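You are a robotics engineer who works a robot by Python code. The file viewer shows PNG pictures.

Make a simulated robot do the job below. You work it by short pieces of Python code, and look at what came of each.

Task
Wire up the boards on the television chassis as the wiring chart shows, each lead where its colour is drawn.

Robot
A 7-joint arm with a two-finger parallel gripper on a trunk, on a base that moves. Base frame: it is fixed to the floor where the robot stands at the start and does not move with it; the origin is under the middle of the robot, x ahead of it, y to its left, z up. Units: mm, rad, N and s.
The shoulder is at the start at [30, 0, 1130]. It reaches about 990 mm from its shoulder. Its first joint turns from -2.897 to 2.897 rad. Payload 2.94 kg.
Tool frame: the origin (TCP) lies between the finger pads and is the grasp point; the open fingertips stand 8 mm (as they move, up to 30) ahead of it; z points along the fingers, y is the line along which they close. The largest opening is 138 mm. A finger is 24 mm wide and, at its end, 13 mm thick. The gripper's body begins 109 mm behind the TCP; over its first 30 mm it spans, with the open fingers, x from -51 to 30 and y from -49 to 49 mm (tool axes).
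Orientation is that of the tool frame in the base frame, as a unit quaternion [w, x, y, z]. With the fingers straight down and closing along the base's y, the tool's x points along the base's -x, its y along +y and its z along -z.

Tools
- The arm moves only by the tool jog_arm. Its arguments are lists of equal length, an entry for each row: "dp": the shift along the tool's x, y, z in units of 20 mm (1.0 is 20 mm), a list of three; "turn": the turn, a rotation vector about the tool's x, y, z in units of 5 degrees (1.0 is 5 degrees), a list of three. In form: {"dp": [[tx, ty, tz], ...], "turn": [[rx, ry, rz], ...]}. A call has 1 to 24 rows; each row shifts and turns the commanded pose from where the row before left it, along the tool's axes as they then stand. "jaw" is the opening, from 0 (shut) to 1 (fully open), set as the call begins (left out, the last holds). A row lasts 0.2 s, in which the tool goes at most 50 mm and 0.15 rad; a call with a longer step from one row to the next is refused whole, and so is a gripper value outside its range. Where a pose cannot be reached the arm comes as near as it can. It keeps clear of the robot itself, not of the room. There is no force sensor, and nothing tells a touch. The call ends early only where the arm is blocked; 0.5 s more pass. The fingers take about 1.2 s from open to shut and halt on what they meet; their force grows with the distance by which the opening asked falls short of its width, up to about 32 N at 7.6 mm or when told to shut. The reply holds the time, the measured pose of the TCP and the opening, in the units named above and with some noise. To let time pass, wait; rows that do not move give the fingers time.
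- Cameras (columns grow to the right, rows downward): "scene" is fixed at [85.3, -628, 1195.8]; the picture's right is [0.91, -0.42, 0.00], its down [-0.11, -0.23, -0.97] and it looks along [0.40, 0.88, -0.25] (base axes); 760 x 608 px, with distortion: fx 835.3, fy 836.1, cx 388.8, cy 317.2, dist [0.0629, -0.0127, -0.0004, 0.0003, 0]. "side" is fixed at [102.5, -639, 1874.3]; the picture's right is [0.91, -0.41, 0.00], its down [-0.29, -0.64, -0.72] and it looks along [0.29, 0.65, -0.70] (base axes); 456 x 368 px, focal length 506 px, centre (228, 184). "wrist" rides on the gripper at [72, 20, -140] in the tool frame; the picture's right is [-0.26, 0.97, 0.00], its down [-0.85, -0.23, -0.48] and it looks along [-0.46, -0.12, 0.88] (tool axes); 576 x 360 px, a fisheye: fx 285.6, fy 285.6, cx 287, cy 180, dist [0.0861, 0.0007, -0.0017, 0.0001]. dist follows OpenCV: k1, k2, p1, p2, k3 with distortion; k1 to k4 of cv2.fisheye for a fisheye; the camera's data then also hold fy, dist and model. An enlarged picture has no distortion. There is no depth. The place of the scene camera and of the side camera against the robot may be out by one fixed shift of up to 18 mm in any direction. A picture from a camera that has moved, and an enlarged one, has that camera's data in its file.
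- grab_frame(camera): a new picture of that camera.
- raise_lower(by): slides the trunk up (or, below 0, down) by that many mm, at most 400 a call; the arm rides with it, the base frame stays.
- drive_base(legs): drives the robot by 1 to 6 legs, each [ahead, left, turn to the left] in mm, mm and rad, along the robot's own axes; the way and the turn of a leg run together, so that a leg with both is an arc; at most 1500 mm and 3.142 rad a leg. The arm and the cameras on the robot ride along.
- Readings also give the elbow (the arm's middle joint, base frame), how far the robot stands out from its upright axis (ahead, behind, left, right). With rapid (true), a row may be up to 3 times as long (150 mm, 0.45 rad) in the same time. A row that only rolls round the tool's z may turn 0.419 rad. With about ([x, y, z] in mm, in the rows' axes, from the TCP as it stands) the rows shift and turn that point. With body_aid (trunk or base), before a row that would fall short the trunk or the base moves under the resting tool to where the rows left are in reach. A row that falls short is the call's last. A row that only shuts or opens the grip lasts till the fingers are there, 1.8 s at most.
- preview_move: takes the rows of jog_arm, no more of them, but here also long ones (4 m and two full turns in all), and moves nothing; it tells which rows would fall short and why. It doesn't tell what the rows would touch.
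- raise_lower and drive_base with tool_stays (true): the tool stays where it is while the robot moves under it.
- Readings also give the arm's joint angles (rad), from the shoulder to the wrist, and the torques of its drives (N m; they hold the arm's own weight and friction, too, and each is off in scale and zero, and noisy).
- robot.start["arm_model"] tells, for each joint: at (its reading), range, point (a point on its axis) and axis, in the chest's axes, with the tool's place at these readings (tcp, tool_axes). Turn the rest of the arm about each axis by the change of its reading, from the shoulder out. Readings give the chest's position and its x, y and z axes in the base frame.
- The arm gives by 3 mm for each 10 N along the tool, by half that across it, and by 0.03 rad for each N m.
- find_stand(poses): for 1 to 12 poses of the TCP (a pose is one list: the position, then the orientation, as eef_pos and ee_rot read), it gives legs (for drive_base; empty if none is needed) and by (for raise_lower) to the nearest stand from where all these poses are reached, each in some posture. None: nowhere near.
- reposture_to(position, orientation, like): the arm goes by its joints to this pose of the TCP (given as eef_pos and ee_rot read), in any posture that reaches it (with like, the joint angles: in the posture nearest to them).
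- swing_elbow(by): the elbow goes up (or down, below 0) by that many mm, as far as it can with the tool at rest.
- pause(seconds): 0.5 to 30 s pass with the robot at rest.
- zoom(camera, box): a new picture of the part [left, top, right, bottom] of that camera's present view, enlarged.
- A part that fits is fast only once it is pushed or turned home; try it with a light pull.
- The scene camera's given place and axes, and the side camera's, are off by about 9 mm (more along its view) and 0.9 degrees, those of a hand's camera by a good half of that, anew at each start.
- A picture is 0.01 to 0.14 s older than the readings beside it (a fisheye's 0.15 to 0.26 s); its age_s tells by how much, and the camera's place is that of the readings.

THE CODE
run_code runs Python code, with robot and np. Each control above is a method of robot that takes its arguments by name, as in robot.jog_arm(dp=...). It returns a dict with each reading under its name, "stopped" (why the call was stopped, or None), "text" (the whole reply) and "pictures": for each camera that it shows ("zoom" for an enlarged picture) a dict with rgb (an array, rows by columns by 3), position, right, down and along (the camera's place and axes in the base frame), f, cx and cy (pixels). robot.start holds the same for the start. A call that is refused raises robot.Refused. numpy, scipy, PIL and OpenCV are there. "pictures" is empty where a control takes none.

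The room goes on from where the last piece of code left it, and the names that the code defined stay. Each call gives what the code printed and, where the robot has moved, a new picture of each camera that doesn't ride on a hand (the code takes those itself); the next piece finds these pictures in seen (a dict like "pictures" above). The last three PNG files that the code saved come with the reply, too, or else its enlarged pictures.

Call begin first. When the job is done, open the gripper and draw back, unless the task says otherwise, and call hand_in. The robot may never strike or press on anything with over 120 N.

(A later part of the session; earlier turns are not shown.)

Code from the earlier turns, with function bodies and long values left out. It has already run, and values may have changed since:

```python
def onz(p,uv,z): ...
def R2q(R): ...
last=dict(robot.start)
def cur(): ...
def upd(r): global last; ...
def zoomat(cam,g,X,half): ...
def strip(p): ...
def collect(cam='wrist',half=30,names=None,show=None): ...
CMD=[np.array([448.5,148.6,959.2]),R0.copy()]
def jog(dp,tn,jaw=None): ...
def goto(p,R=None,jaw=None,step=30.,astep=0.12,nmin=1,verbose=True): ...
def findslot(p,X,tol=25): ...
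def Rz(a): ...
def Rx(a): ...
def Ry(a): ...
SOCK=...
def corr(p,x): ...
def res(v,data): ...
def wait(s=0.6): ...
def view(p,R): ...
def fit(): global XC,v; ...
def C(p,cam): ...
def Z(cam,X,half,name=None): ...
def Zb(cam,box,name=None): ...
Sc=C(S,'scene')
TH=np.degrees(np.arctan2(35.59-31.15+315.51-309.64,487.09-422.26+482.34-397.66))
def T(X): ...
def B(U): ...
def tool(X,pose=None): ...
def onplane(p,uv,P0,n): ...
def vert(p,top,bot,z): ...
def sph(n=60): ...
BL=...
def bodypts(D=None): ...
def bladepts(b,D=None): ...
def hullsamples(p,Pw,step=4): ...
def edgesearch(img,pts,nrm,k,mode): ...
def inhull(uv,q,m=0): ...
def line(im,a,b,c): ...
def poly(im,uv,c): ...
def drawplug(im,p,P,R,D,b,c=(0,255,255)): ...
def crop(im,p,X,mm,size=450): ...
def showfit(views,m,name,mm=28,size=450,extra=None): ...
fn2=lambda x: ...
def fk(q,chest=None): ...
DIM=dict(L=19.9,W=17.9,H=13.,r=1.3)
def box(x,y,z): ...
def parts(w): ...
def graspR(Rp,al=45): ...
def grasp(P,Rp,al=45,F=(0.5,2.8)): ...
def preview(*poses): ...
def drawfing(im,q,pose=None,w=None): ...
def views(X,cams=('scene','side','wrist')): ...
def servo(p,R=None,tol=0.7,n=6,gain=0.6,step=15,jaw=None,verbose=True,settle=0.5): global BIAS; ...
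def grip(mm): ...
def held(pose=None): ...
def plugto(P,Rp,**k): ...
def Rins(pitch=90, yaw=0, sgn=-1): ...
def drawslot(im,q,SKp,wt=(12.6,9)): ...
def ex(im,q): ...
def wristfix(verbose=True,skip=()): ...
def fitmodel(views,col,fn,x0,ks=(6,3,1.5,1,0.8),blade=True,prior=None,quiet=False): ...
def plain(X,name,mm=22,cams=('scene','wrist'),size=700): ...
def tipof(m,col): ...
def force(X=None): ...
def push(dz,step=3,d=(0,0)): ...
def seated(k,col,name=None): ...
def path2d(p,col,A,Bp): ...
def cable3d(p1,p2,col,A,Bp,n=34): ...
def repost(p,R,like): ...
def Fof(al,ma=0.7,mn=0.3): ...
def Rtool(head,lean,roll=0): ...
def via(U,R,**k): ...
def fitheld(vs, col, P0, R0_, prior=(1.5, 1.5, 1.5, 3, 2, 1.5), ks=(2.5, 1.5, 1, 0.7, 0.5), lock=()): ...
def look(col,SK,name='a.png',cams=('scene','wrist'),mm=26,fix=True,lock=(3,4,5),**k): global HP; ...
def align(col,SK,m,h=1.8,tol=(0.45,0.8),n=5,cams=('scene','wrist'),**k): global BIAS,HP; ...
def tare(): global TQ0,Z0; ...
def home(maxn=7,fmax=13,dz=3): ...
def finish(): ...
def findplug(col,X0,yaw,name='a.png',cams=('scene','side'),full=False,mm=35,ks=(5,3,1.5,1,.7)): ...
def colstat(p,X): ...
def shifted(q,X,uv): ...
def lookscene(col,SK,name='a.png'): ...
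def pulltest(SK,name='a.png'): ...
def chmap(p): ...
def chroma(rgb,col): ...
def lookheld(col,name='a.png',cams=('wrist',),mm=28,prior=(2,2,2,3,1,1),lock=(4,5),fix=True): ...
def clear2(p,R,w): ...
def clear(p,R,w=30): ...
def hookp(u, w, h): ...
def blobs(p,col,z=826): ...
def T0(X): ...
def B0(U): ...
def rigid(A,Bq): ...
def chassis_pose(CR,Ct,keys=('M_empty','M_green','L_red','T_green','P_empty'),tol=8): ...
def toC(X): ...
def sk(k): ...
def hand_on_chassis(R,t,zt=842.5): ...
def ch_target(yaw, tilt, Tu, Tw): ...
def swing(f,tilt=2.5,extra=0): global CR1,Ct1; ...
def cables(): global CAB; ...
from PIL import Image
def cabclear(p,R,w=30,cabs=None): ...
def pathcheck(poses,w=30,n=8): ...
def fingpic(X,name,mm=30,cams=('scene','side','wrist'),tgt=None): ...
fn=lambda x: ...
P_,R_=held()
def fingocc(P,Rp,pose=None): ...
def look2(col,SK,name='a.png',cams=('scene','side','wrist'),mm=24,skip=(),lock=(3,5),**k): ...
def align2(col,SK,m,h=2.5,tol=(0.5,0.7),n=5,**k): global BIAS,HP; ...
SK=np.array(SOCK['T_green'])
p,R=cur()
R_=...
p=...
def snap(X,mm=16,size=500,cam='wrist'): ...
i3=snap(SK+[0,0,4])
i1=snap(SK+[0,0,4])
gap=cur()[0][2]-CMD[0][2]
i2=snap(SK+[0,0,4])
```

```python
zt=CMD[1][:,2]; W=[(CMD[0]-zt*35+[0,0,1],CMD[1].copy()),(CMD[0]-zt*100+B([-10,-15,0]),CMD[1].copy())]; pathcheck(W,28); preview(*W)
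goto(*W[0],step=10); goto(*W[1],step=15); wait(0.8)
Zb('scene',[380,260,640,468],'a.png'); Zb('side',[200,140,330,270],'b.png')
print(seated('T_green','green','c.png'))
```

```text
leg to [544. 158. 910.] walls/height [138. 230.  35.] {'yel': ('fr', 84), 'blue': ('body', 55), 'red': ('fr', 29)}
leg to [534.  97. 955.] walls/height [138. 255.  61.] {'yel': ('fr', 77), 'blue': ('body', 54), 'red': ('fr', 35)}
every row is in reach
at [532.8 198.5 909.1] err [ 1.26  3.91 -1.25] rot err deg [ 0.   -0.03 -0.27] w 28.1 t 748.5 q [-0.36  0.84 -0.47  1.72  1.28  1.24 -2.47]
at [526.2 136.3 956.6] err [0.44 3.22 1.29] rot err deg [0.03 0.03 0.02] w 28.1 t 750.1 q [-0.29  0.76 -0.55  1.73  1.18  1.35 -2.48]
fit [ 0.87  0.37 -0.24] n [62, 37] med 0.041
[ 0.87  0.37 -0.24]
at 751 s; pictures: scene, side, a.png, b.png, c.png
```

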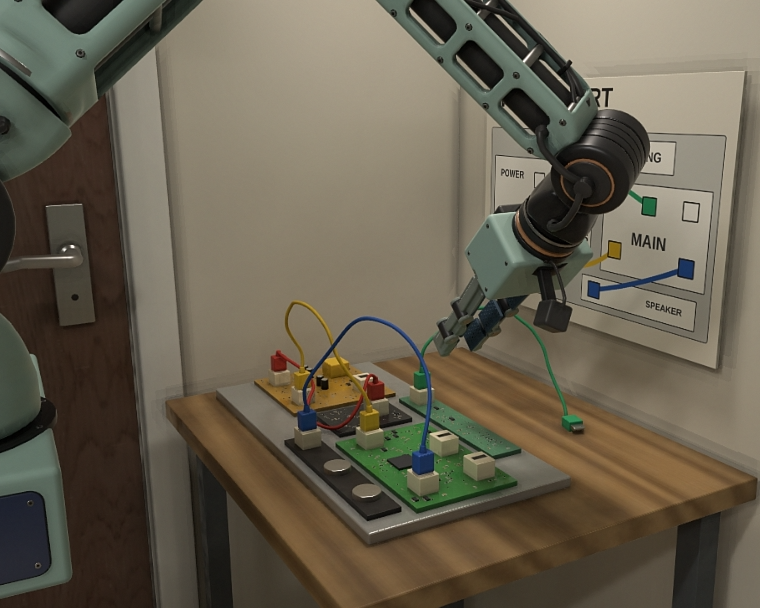

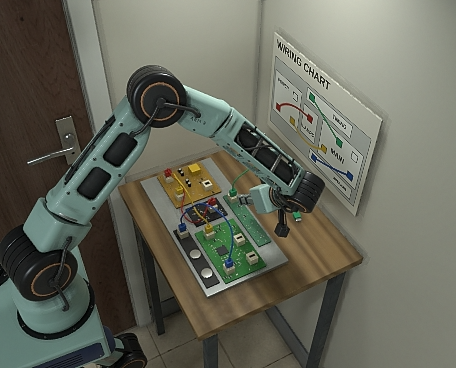

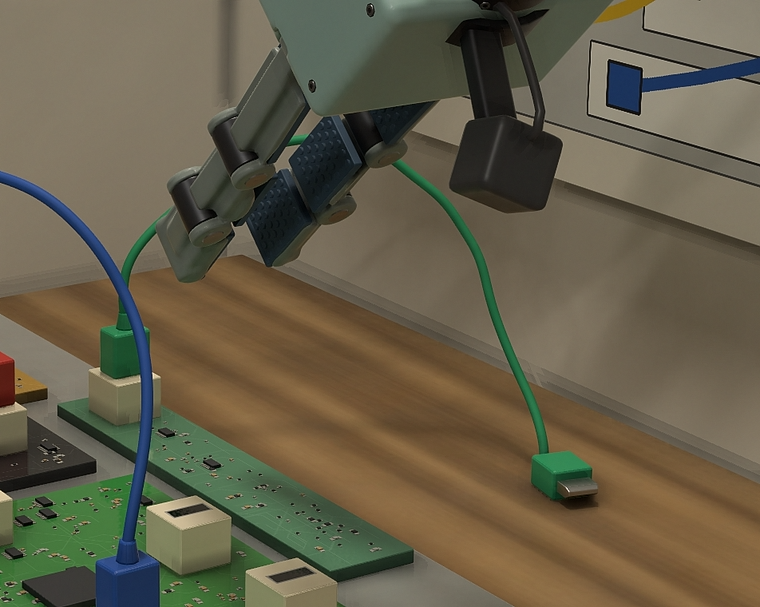

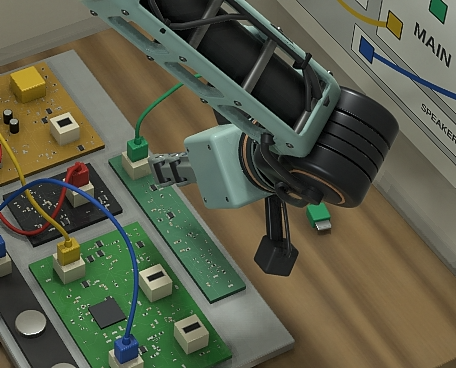

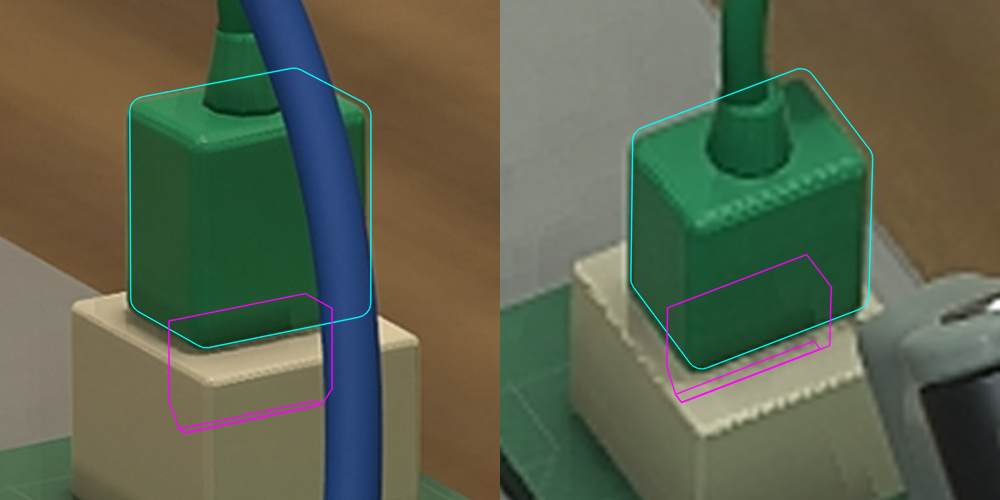

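```python
W=[(CMD[0]+B([0,-15,130]),CMD[1].copy()),(B([500,170,1130]),Rtool(90,0,180))]; pathcheck(W,28); preview(*W)
goto(*W[0],step=25); goto(*W[1]); wait(0.8)
Gn=findplug('green',onz(Sc,[[572,423]],826)[0],TH-100,'b.png',cams=('scene','side','wrist'),full=True)
sA=Zb('scene',[390,280,620,464],'a.png'); sB=Zb('side',[215,140,325,250],'c.png')
cg=cable3d(sA,sB,'green',SK+[0,0,28],Gn[0]-Gn[1][:,0]*17,n=20); print(T(cg).round()); CAB['green']=cg
```

```text
leg to [ 534.   82. 1085.] walls/height [148. 316. 106.] {'yel': ('fr', 81), 'blue': ('fr', 58), 'red': ('fr', 96)}
leg to [ 500.  170. 1130.] walls/height [148. 207. 236.] {'yel': ('fr', 138), 'blue': ('fr', 102), 'red': ('fr', 203)}
every row is in reach
at [ 528.8  120.  1082.6] err [ 2.01  1.88 -2.71] rot err deg [-0.07 -0.02 -0.09] w 28.1 t 752.5 q [-0.31  0.57 -0.63  1.63  1.05  1.52 -2.26]
at [ 490.9  205.6 1130.9] err [3.78 1.61 0.9 ] rot err deg [ 0.    0.   -0.22] w 28.1 t 754.3 q [-1.    0.45 -0.82  1.47  0.33  1.36 -1.47]
fit [ 667.77  127.89  825.71 -102.43   -0.98   -0.11] n [75, 31, 42] med 0.14
table frame [674.98  81.65 825.71] yaw -106.37552203901048
len 296.4243114814377
[[544. 208. 885.]
 [545. 208. 900.]
 [554. 208. 913.]
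 [566. 207. 922.]
 [579. 205. 931.]
 [590. 201. 941.]
 [603. 196. 947.]
 [617. 190. 950.]
 [631. 183. 951.]
 [644. 175. 948.]
 [655. 167. 940.]
 [665. 161. 930.]
 [673. 154. 919.]
 [678. 146. 906.]
 [680. 140. 892.]
 [682. 135. 877.]
 [682. 126. 865.]
 [681. 115. 854.]
 [681. 105. 841.]
 [680.  99. 827.]]
at 755 s; pictures: scene, side, b.png, a.png, c.png
```

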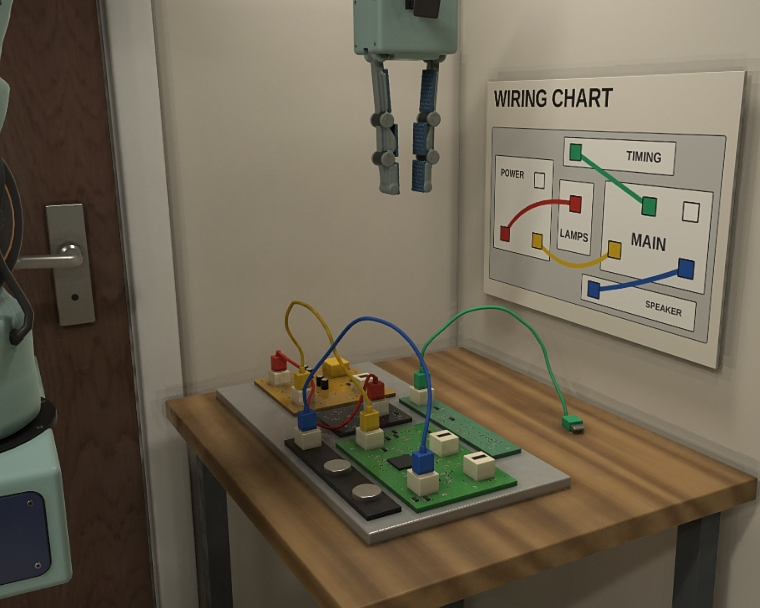

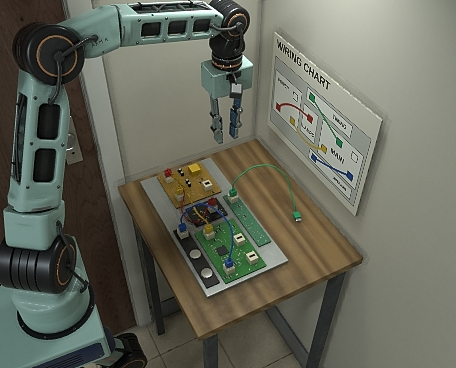

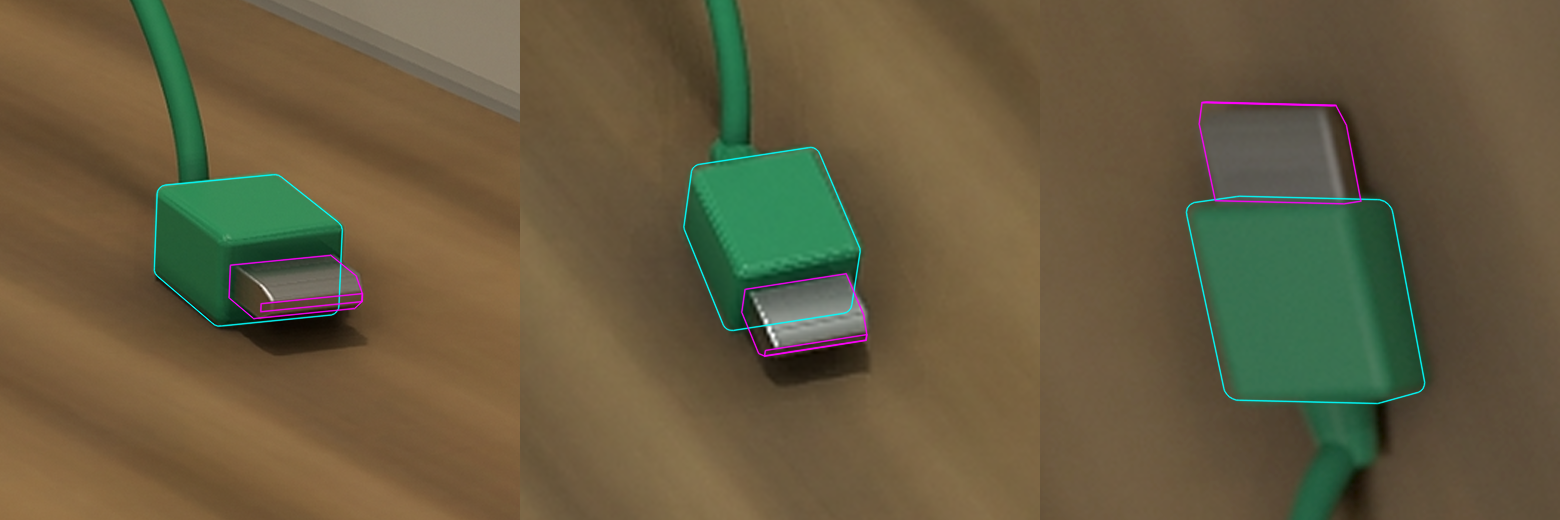

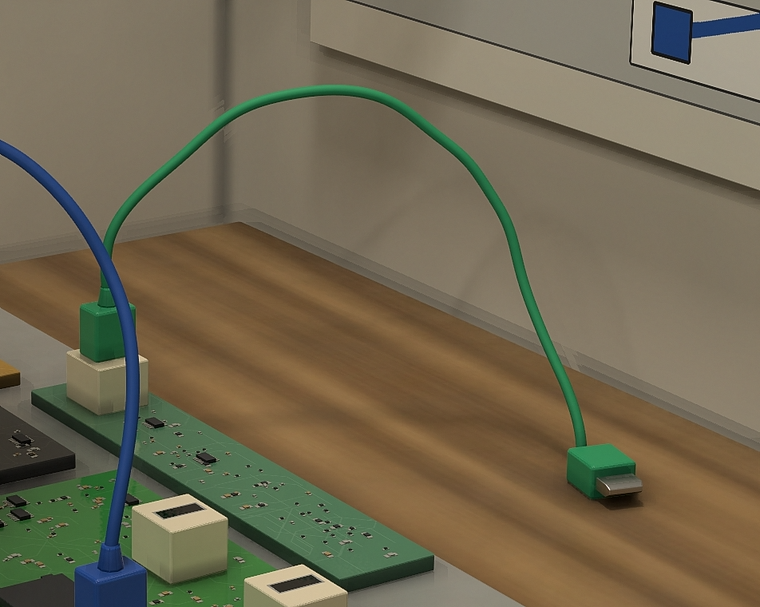

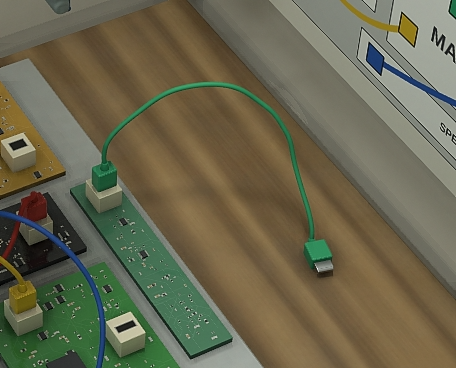

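```python
PP=Gn[0].copy(); PP[2]=826; hd=-106.4; Rq=Rz(TH+hd)
pg,Rg=grasp(PP,Rq,-18,(0.5,-0.8)); print(clear(pg,Rg,30),cabclear(pg,Rg,30))
HP=(PP-pg)@Rg; HR=Rg.T@Rq
Rn=Rtool(-83,-10,0); 
W=[(pg+[0,0,230]+B([-30,-20,0]),Rg),(pg+[0,0,30]+B([-2,-8,0]),Rg),(pg,Rg),(B([650,20,845])-Rn@HP,Rn),(B([626,-48,830])-Rn@HP,Rn)]
pathcheck(W[:3],30); preview(*W)
goto(*W[0],jaw=30/138); goto(W[1][0]-[0.5,1.5,0],Rg,step=22); wait(0.8); BIAS=cur()[0]-CMD[0]; print(last['elbow'])
fingpic(PP+[0,0,10],'a.png',mm=42,tgt=(pg,Rg))
```

```text
{'tip': (44, 341, 2), 'kn': (37, 345, 28), 'body': (24, 342, 128), 'cam': (99, 441, 119), 'wrist': (37, 375, 210), 'drum': (33, 385, 227)} {'yel': ('fr', 211), 'blue': ('body', 164), 'red': ('fr', 195), 'green': ('fl', 16)}
leg to [ 642.   52. 1083.] walls/height [ 54. 207. 232.] {'yel': ('fr', 139), 'blue': ('fr', 135), 'red': ('fr', 211), 'green': ('fl', 144)}
leg to [670.  64. 883.] walls/height [ 26. 349.  32.] {'yel': ('fr', 207), 'blue': ('body', 166), 'red': ('fr', 191), 'green': ('fr', 31)}
leg to [672.  72. 853.] walls/height [ 24. 341.   2.] {'yel': ('fr', 211), 'blue': ('body', 164), 'red': ('fr', 195), 'green': ('fl', 16)}
every row is in reach
at [ 640.6   99.2 1080.8] err [ 3.46  2.72 -2.46] rot err deg [0.26 0.18 0.25] w 29.7 t 756.9 q [-0.42  0.75 -0.72  1.18  0.8   1.41 -1.66]
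at [667.1 111.4 882. ] err [ 3.35  2.52 -1.26] rot err deg [0.19 0.12 0.14] w 29.7 t 759.3 q [-0.37  1.03 -0.59  1.23  0.94  1.1  -1.81]
[336.7, 97.5, 1287.7]
at 760 s; pictures: scene, side, a.png
```

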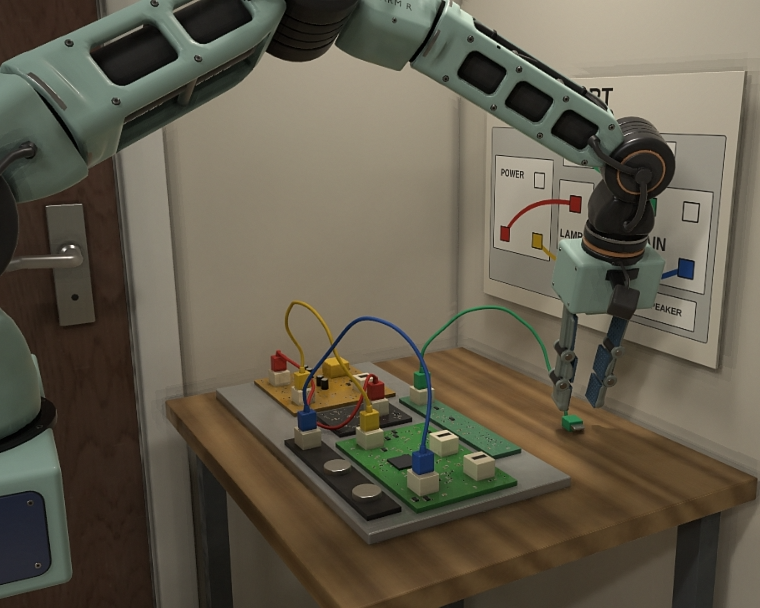

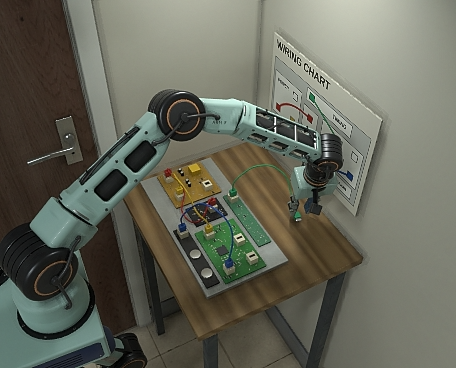

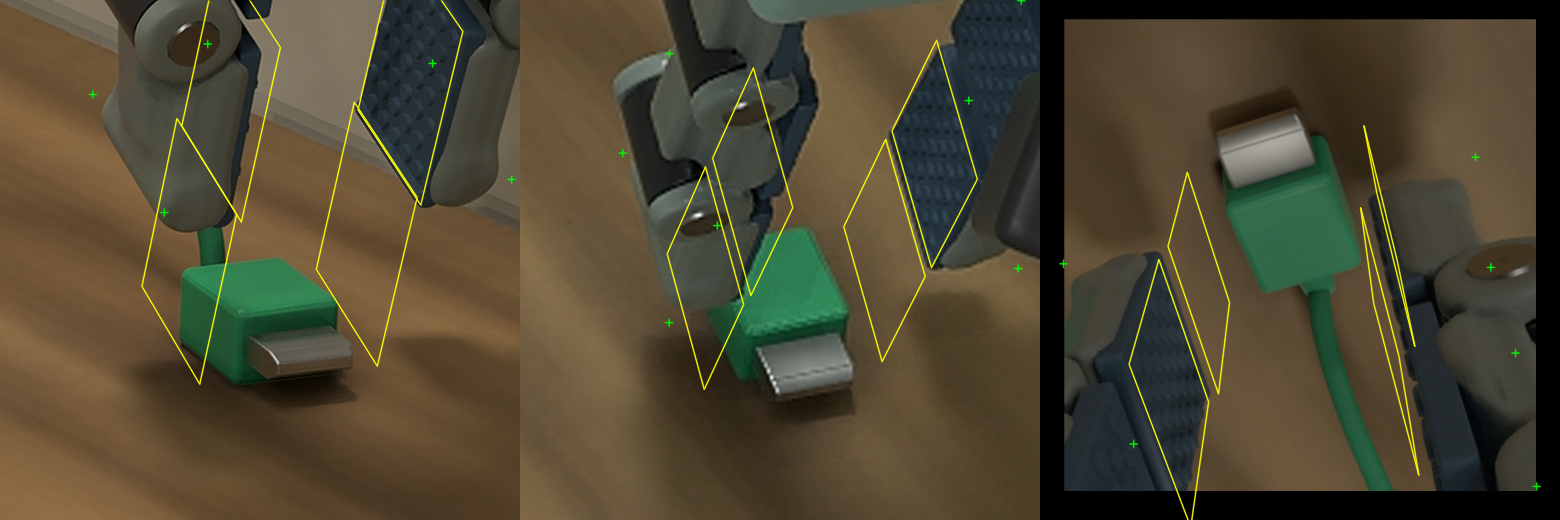

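```python
goto(pg+[0,0,8]-BIAS,Rg,step=12); wait(0.4); BIAS=cur()[0]-CMD[0]
servo(pg,Rg,tol=1.0,step=5,n=3); p,R=cur(); HP=(PP-p)@R; grip(0)
Rn=Rtool(-83,-18,0)
goto(CMD[0]+[0,0,12],step=8); via([650,20,845],Rn); via([625,-48,834],Rn,step=12); wait(0.8)
P_,R_=held(); print(T(P_)); showfit(views(P_),(P_,R_,DIM,BL['green']),'a.png',mm=35,size=520,extra=drawfing);
```

```text
at [664.2 117.6 860.8] err [ 1.86  1.92 -1.61] rot err deg [0.19 0.12 0.14] w 29.7 t 761.0 q [-0.37  1.05 -0.57  1.24  0.95  1.06 -1.82]
Traceback (most recent call last):
  File "code154", line 2, in <module>
    goto(pg+[0,0,8]-BIAS,Rg,step=12); wait(0.4); BIAS=cur()[0]-CMD[0]
                                      ~~~~^^^^^
  File "code11", line 5, in wait
    def wait(s=0.6): return upd(robot.pause(seconds=s))
                                ~~~~~~~~~~~^^^^^^^^^^^
Refused: 0.4 is not a number from 0.5 to 30
at 761 s; pictures: scene, side
```

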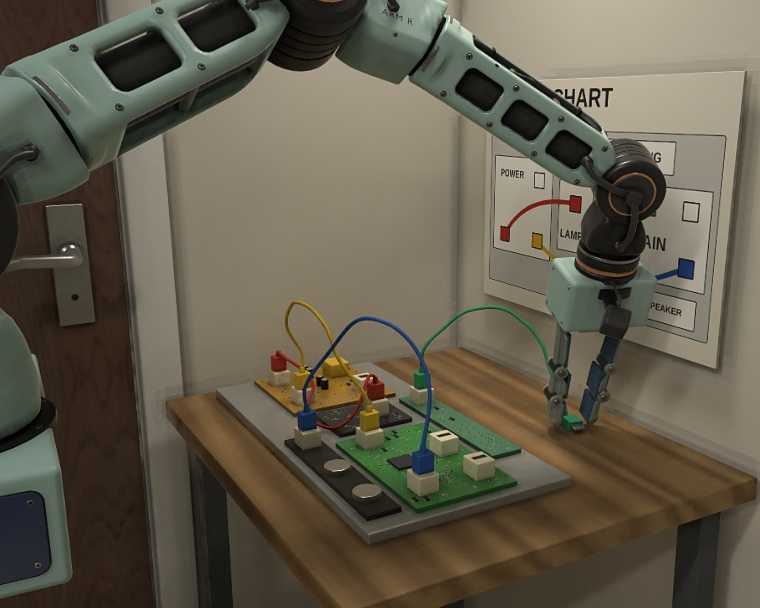

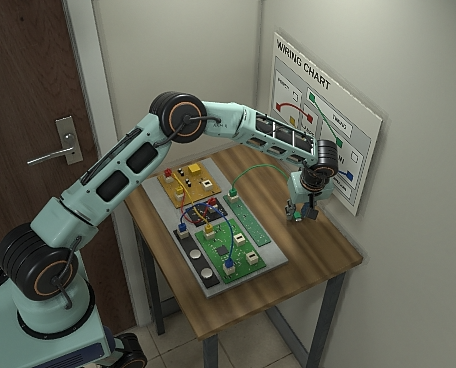

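```python
wait(0.5); BIAS=cur()[0]-CMD[0]
servo(pg,Rg,tol=1.0,step=5,n=3); p,R=cur(); HP=(PP-p)@R; grip(0)
Rn=Rtool(-83,-18,0)
goto(CMD[0]+[0,0,12],step=8); via([650,20,845],Rn); via([624,-48,835],Rn,step=12); wait(0.8)
P_,R_=held(); print(T(P_)); showfit(views(P_),(P_,R_,DIM,BL['green']),'a.png',mm=35,size=520,extra=drawfing);
```

```text
servo 1 at [665.1 118.5 853.4] err [-0.59  0.    0.14] rot [0.19 0.12 0.14] bias [ 1.96  2.02 -1.51] w 29.7 tq [  0.3  -14.87  -2.81  -7.24   0.27   0.02   0.08]
grip 18.3 [665.1 118.5 853.5]
at [664.7 119.3 866.3] err [ 0.94  2.8  -0.43] rot err deg [0.1  0.05 0.13] w 18.3 t 765.0 q [-0.37  1.05 -0.57  1.23  0.94  1.07 -1.81]
clear [ 21 408  21]
at [648.9  56.3 873.1] err [0.65 1.25 0.68] rot err deg [0.3  0.07 0.23] w 18.0 t 766.5 q [-0.23  1.08 -0.53  1.13  0.83  1.24 -2.21]
clear [ 47 476  11]
at [626.8 -13.1 861.1] err [-0.19  1.48 -1.32] rot err deg [0.3  0.09 0.07] w 18.0 t 768.2 q [-0.14  1.06 -0.55  1.22  0.83  1.22 -2.35]
[623.87 -46.27 833.53]
at 769 s; pictures: scene, side, a.png
```

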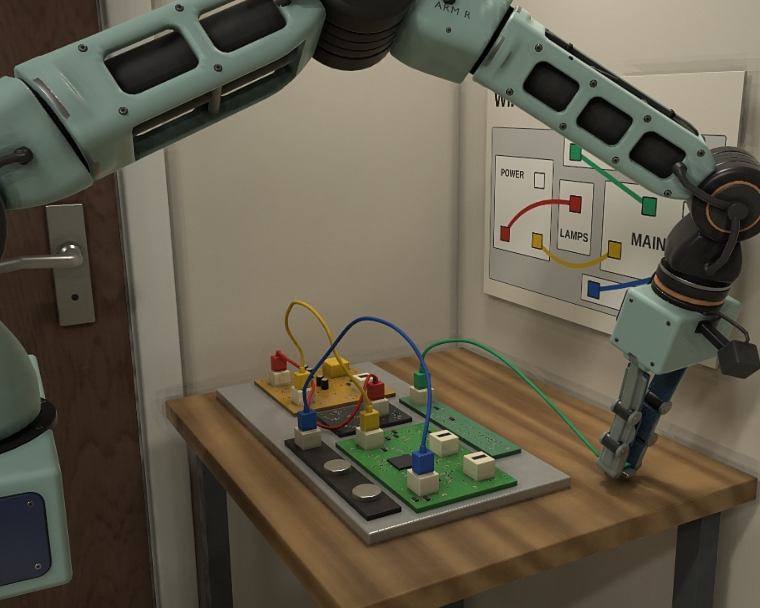

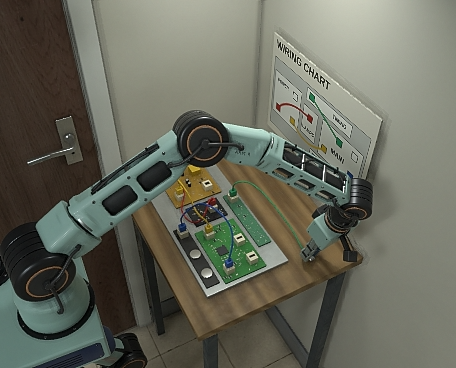

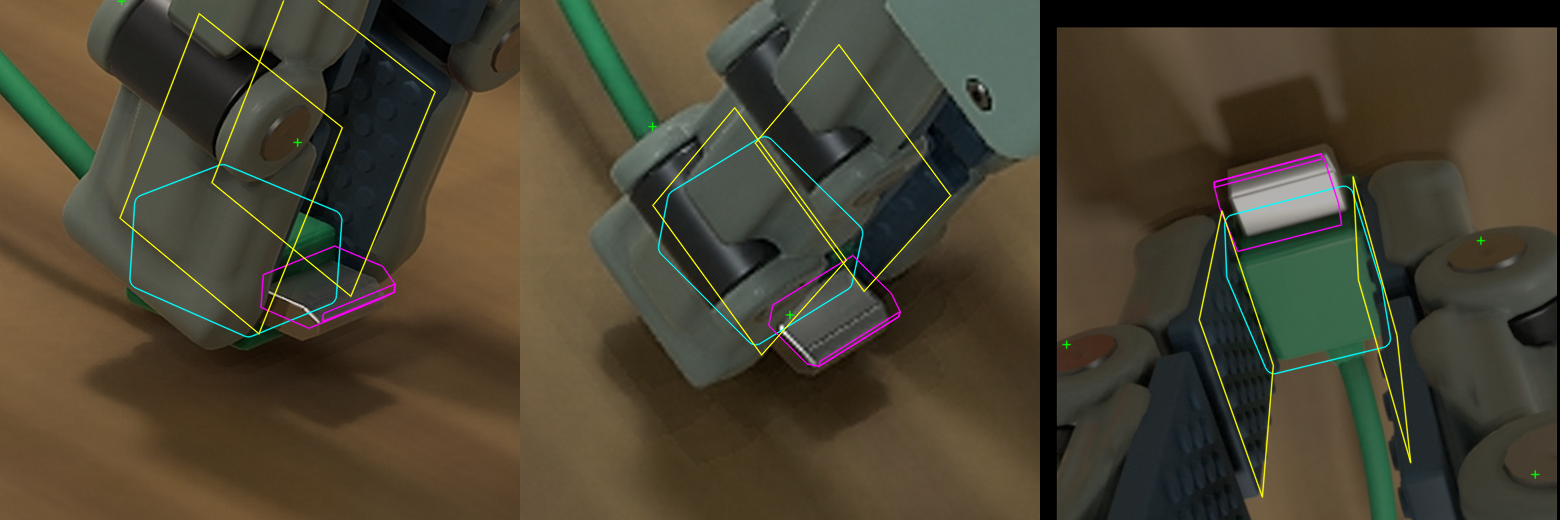

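```python
tare(); push(3); push(2.5)
grip(29); X0=held()[0]
goto(CMD[0]-CMD[1][:,2]*25+[0,0,25],step=15); 
W=[(B([570,0,1060]),Rtool(-85,0,0))]; pathcheck(W,29); goto(*W[0]); wait(0.8)
Gn=findplug('green',X0,TH-83,'b.png',cams=('scene','side','wrist'),full=True)
sA=Zb('scene',[400,300,660,508],'a.png'); sB=Zb('side',[215,160,335,280],'c.png')
```

```text
tare at [626.8 -13.  860.9] meas-cmd [-0.19  1.58 -1.52]
push 3 at [627.6 -12.5 858.4] meas-cmd [ 0.61  2.08 -1.02] rot [0.3  0.09 0.07] w 18.0 F [ 0.08 -0.01  0.34]
push 2.5 at [627.9 -14.  854.7] meas-cmd [ 0.91  0.58 -2.22] rot [0.3  0.09 0.07] w 18.0 F [-0.05  0.04  0.44]
grip 29.4 [627.9 -14.  854.7]
at [628.8 -20.6 904.1] err [ 0.34  1.56 -1.6 ] rot err deg [0.3  0.09 0.07] w 29.4 t 775.2 q [-0.14  1.   -0.58  1.2   0.81  1.3  -2.33]
leg to [ 570.    0. 1060.] walls/height [ 46. 377.  54.] {'yel': ('fr', 202), 'blue': ('fr', 117), 'red': ('fr', 240), 'green': ('fl', 150)}
at [ 570.4   40.6 1058.2] err [ 1.75  1.39 -1.8 ] rot err deg [-0.09  0.07  0.14] w 29.4 t 776.8 q [-0.62  0.64 -0.84  1.45  0.48  1.27 -1.99]
fit [625.93  -3.15 825.49 -78.52  -0.22  -2.34] n [92, 38, 42] med 0.057
table frame [624.23 -46.2  825.49] yaw -82.46925150810347
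at 778 s; pictures: scene, side, b.png, a.png, c.png
```

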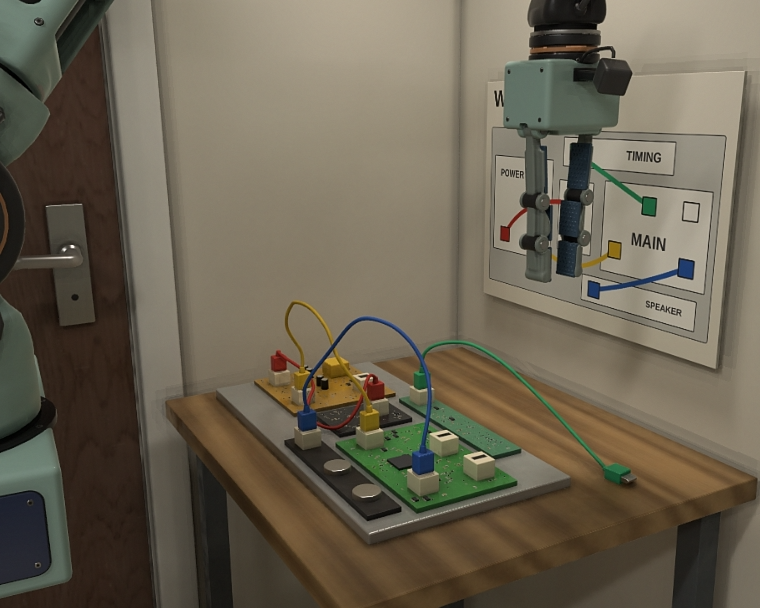

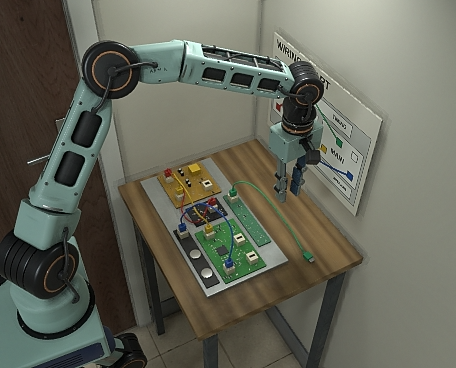

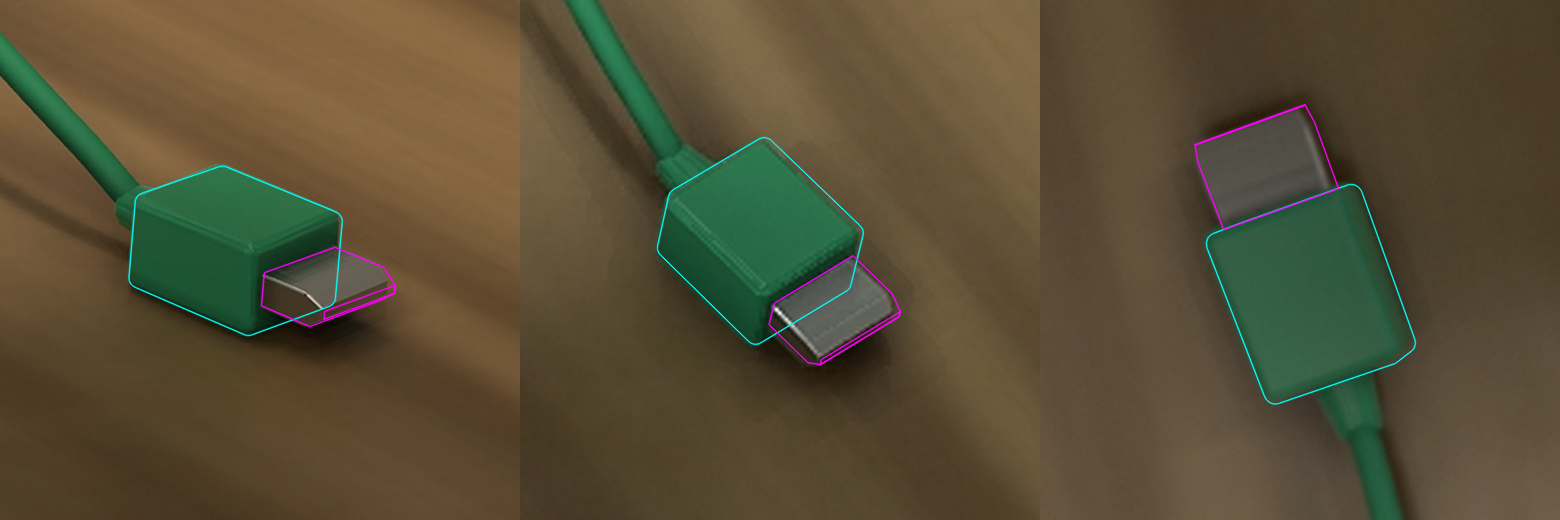

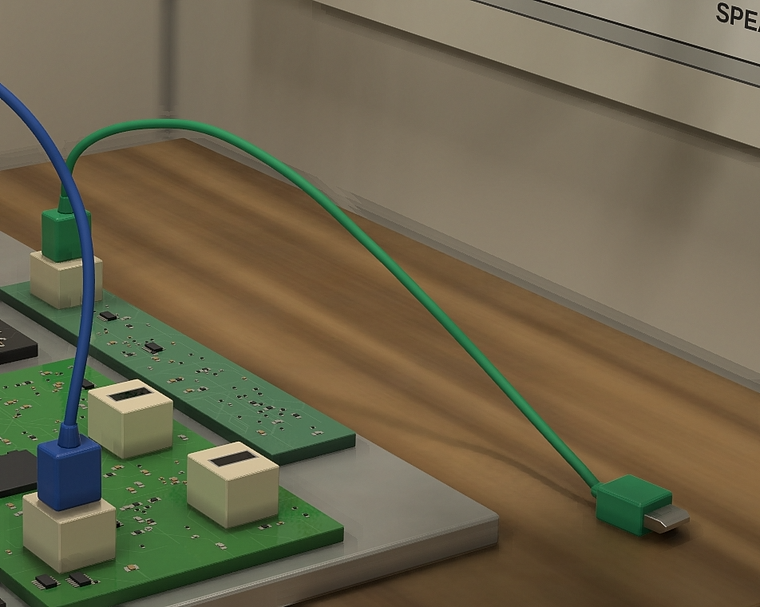

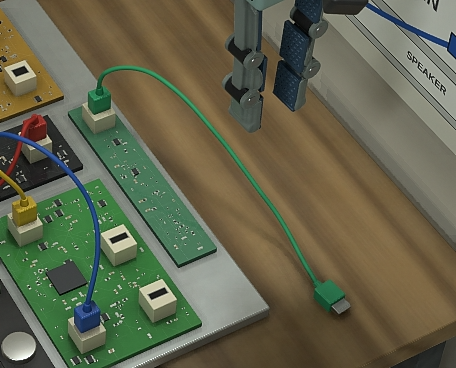

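```python
cg=cable3d(sA,sB,'green',SK+[0,0,28],Gn[0]-Gn[1][:,0]*17,n=20); print(T(cg).round()[::2].tolist()); CAB['green']=cg[:-2]
PP=Gn[0].copy(); PP[2]=826; hd=-82.5; Rq=Rz(TH+hd)
SKg=np.array(SOCK['M_green'])
for AL in (36,38,40,42,45):
    pg,Rg=grasp(PP,Rq,AL,Fof(AL,ma=1.6)); L=(CAB['green']-pg)@Rg
    HP=(PP-pg)@Rg; HR=Rg.T@Rq; Ri=Rins(90)@HR.T; pi=SKg+[0,0,10]-Ri@HP
    db=np.linalg.norm(np.maximum(np.maximum(np.array([-51,-49,-185])-L,L-np.array([30,49,-109])),0),axis=1).min()
    print(AL,'body-cable',round(db),cabclear(pg,Rg,28)['green'],np.array(list(clear(pg,Rg,28).values())).min(0),'| ins',cabclear(pi,Ri,28)['blue'],clear(pi,Ri,18)['cam'])
```

```text
len 294.95930807960224
[[544.0, 208.0, 886.0], [554.0, 196.0, 910.0], [573.0, 173.0, 918.0], [582.0, 144.0, 918.0], [590.0, 115.0, 910.0], [598.0, 89.0, 896.0], [607.0, 64.0, 880.0], [614.0, 39.0, 863.0], [619.0, 13.0, 847.0], [619.0, -15.0, 835.0]]
36 body-cable 18 ('body', 18) [ 81 246   0] | ins ('fr', 12) (260, 527, 59)
38 body-cable 14 ('body', 13) [ 82 238   0] | ins ('fr', 11) (260, 526, 65)
40 body-cable 9 ('body', 9) [ 83 230   0] | ins ('fr', 11) (260, 524, 71)
42 body-cable 5 ('body', 4) [ 83 222   0] | ins ('fr', 10) (260, 522, 77)
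45 body-cable 0 ('body', 0) [ 84 211   0] | ins ('fr', 10) (260, 519, 85)
at 778 s; pictures: none, as the robot has not moved
```

```python
AL=37; pg,Rg=grasp(PP,Rq,AL,Fof(AL,ma=1.6)); HP=(PP-pg)@Rg; HR=Rg.T@Rq; Ri=Rins(90)@HR.T; SK=SKg; pi=SK+[0,0,10]-Ri@HP
Rv=Rtool(-86,0,0)
W=[(pg+[0,0,110],Rg),(pg+[0,0,30],Rg),(pg,Rg)]
W2=[(B([605,-25,880])-Rv@HP,Rv),(B([570,15,900])-Ri@HP,Ri),(pi+[0,0,22],Ri),(pi,Ri)]
pathcheck(W+W2,28); preview(*(W+W2))
goto(*W[0]); goto(W[1][0]-[0.8,1.8,-1.0],Rg,step=20); wait(0.8); BIAS=cur()[0]-CMD[0]; print(last['elbow'])
fingpic(PP+[0,0,10],'a.png',mm=42,tgt=(pg,Rg))
```

```text
leg to [622. -27. 961.] walls/height [ 82. 242. 110.] {'yel': ('body', 188), 'blue': ('fr', 119), 'red': ('body', 204), 'green': ('fl', 95)}
leg to [622. -27. 881.] walls/height [ 82. 242.  30.] {'yel': ('body', 152), 'blue': ('body', 120), 'red': ('body', 157), 'green': ('fl', 34)}
leg to [622. -27. 851.] walls/height [ 82. 242.   0.] {'yel': ('body', 142), 'blue': ('body', 120), 'red': ('body', 141), 'green': ('body', 16)}
leg to [605. -25. 912.] walls/height [ 77. 242.   0.] {'yel': ('body', 142), 'blue': ('body', 115), 'red': ('body', 141), 'green': ('body', 16)}
leg to [570. -10. 919.] walls/height [ 77. 402.  62.] {'yel': ('fr', 149), 'blue': ('fr', 94), 'red': ('fr', 186), 'green': ('fl', 42)}
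leg to [487.  43. 907.] walls/height [112. 368.  60.] {'yel': ('fr', 56), 'blue': ('fr', 8), 'red': ('fr', 118), 'green': ('fl', 41)}
leg to [487.  43. 885.] walls/height [195. 368.  38.] {'yel': ('fr', 54), 'blue': ('fr', 8), 'red': ('fr', 112), 'green': ('fl', 74)}
every row is in reach
at [621.6  18.9 959.5] err [-0.5   3.1  -1.38] rot err deg [-0.09  0.11  0.42] w 29.4 t 779.2 q [-0.87  1.06 -0.99  1.38  0.2   1.01 -1.67]
at [619.7  14.5 882.1] err [-1.6   0.5   0.22] rot err deg [-0.09  0.11  0.42] w 29.4 t 780.4 q [-0.85  1.17 -0.93  1.41  0.25  0.89 -1.62]
[276.6, 239.0, 1251.0]
at 781 s; pictures: scene, side, a.png
```

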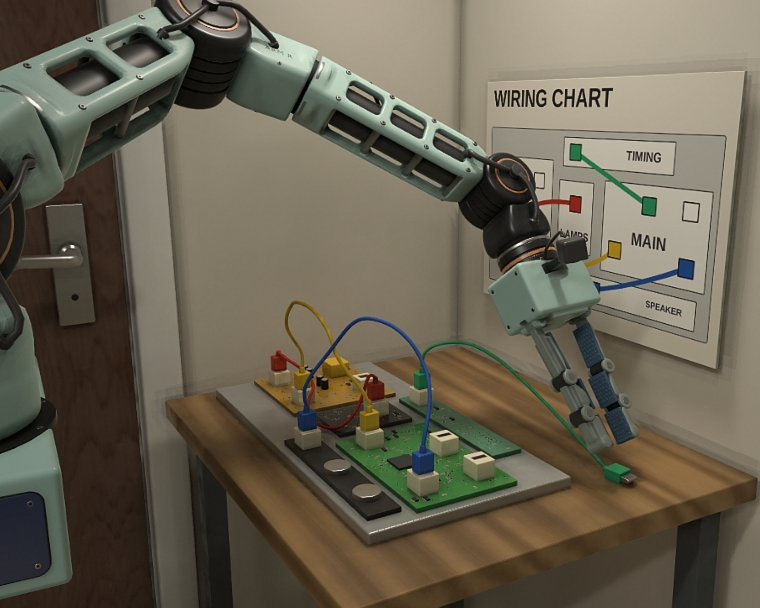

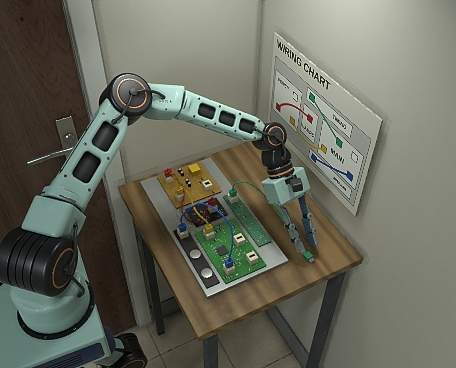

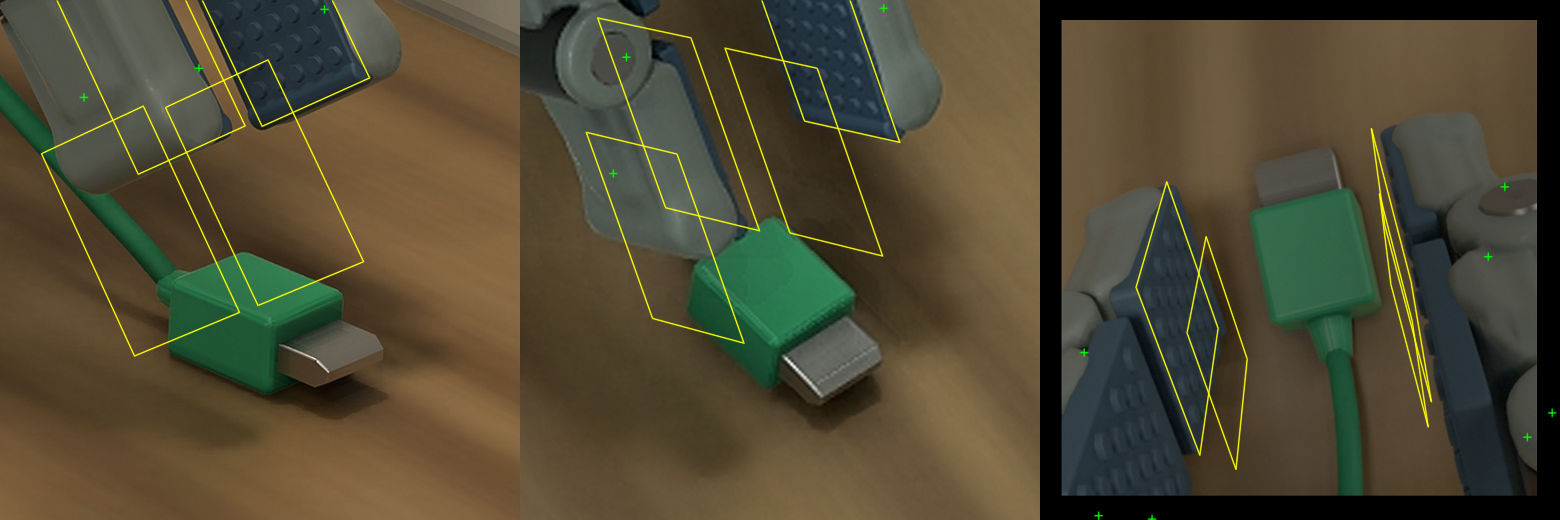

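```python
goto(pg+[0,0,7]-BIAS,Rg,step=10); wait(0.5); BIAS=cur()[0]-CMD[0]
servo(pg,Rg,tol=0.8,step=5,n=4)
fingpic(PP+[0,0,4],'a.png',mm=30)
```

```text
at [623.5  15.6 855.3] err [-0.09  0.49 -2.36] rot err deg [0.01 0.17 0.31] w 29.4 t 782.1 q [-0.83  1.23 -0.93  1.38  0.28  0.87 -1.62]
servo 4 at [621.8  15.6 852. ] err [-0.3  -0.2   1.12] rot [0.12 0.13 0.41] bias [-0.67  0.5  -2.13] w 29.4 tq [  0.42 -12.8   -5.69  -4.38  -0.82  -0.14   0.08]
at 786 s; pictures: scene, side, a.png
```

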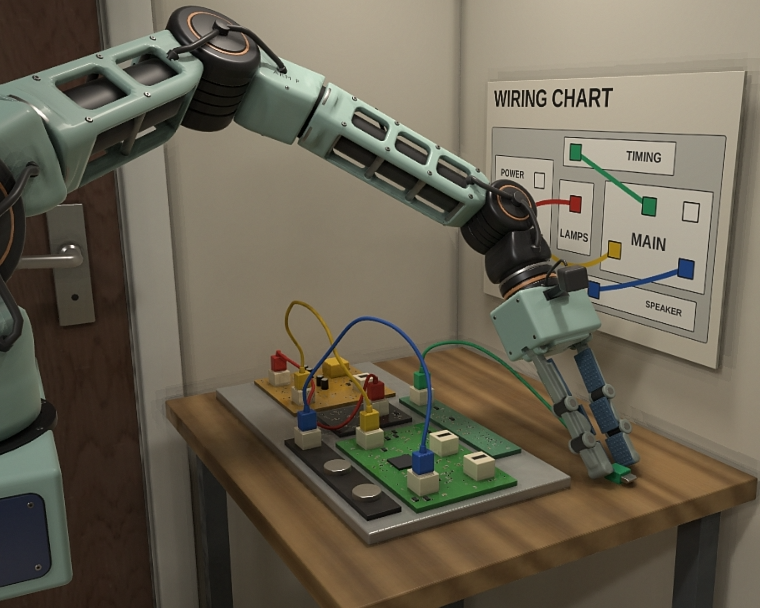

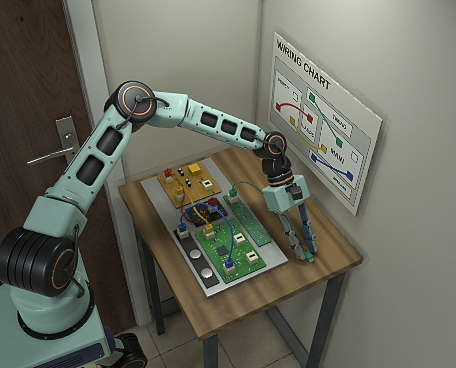

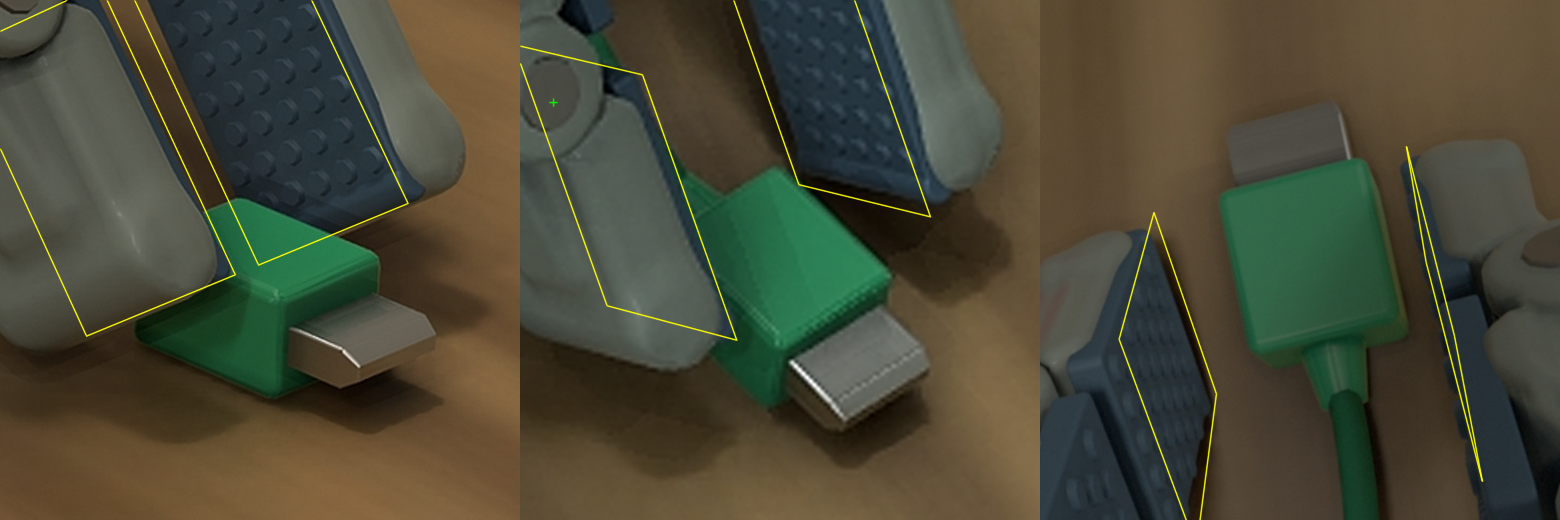

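```python
BIAS=cur()[0]-CMD[0]; servo(pg+[0,0,-0.6]+Rq[:,0]*0.4,Rg,tol=0.7,step=4,n=4)
PP[2]=825.5; p,R=cur(); HP=(PP-p)@R; print(HP)
grip(0); goto(CMD[0]+[0,0,22],step=10); wait(0.8)
m=lookheld('green',cams=('scene','side','wrist'),fix=False)
```

```text
servo 4 at [623.   15.9 849.9] err [ 0.83  0.49 -0.38] rot [0.21 0.01 0.28] bias [ 1.06  1.65 -0.41] w 28.9 tq [  1.44 -11.74  -5.01  -2.66  -0.69   0.21   0.03]
[ 0.8   1.02 31.07]
grip 18.0 [621.4  15.9 850.8]
at [622.3  17.7 872.2] err [ 0.95  3.78 -0.38] rot err deg [ 0.05 -0.01 -0.23] w 18.0 t 793.1 q [-0.84  1.19 -0.93  1.39  0.26  0.89 -1.61]
fit [ 0.52 -0.4  -0.11  1.09  0.    0.  ] n [63, 69, 23, 28, 56, 56] med 0.085
HP [ 1.12  0.58 31.45] rot [0.   1.09 0.  ]
at 794 s; pictures: scene, side, a.png
```

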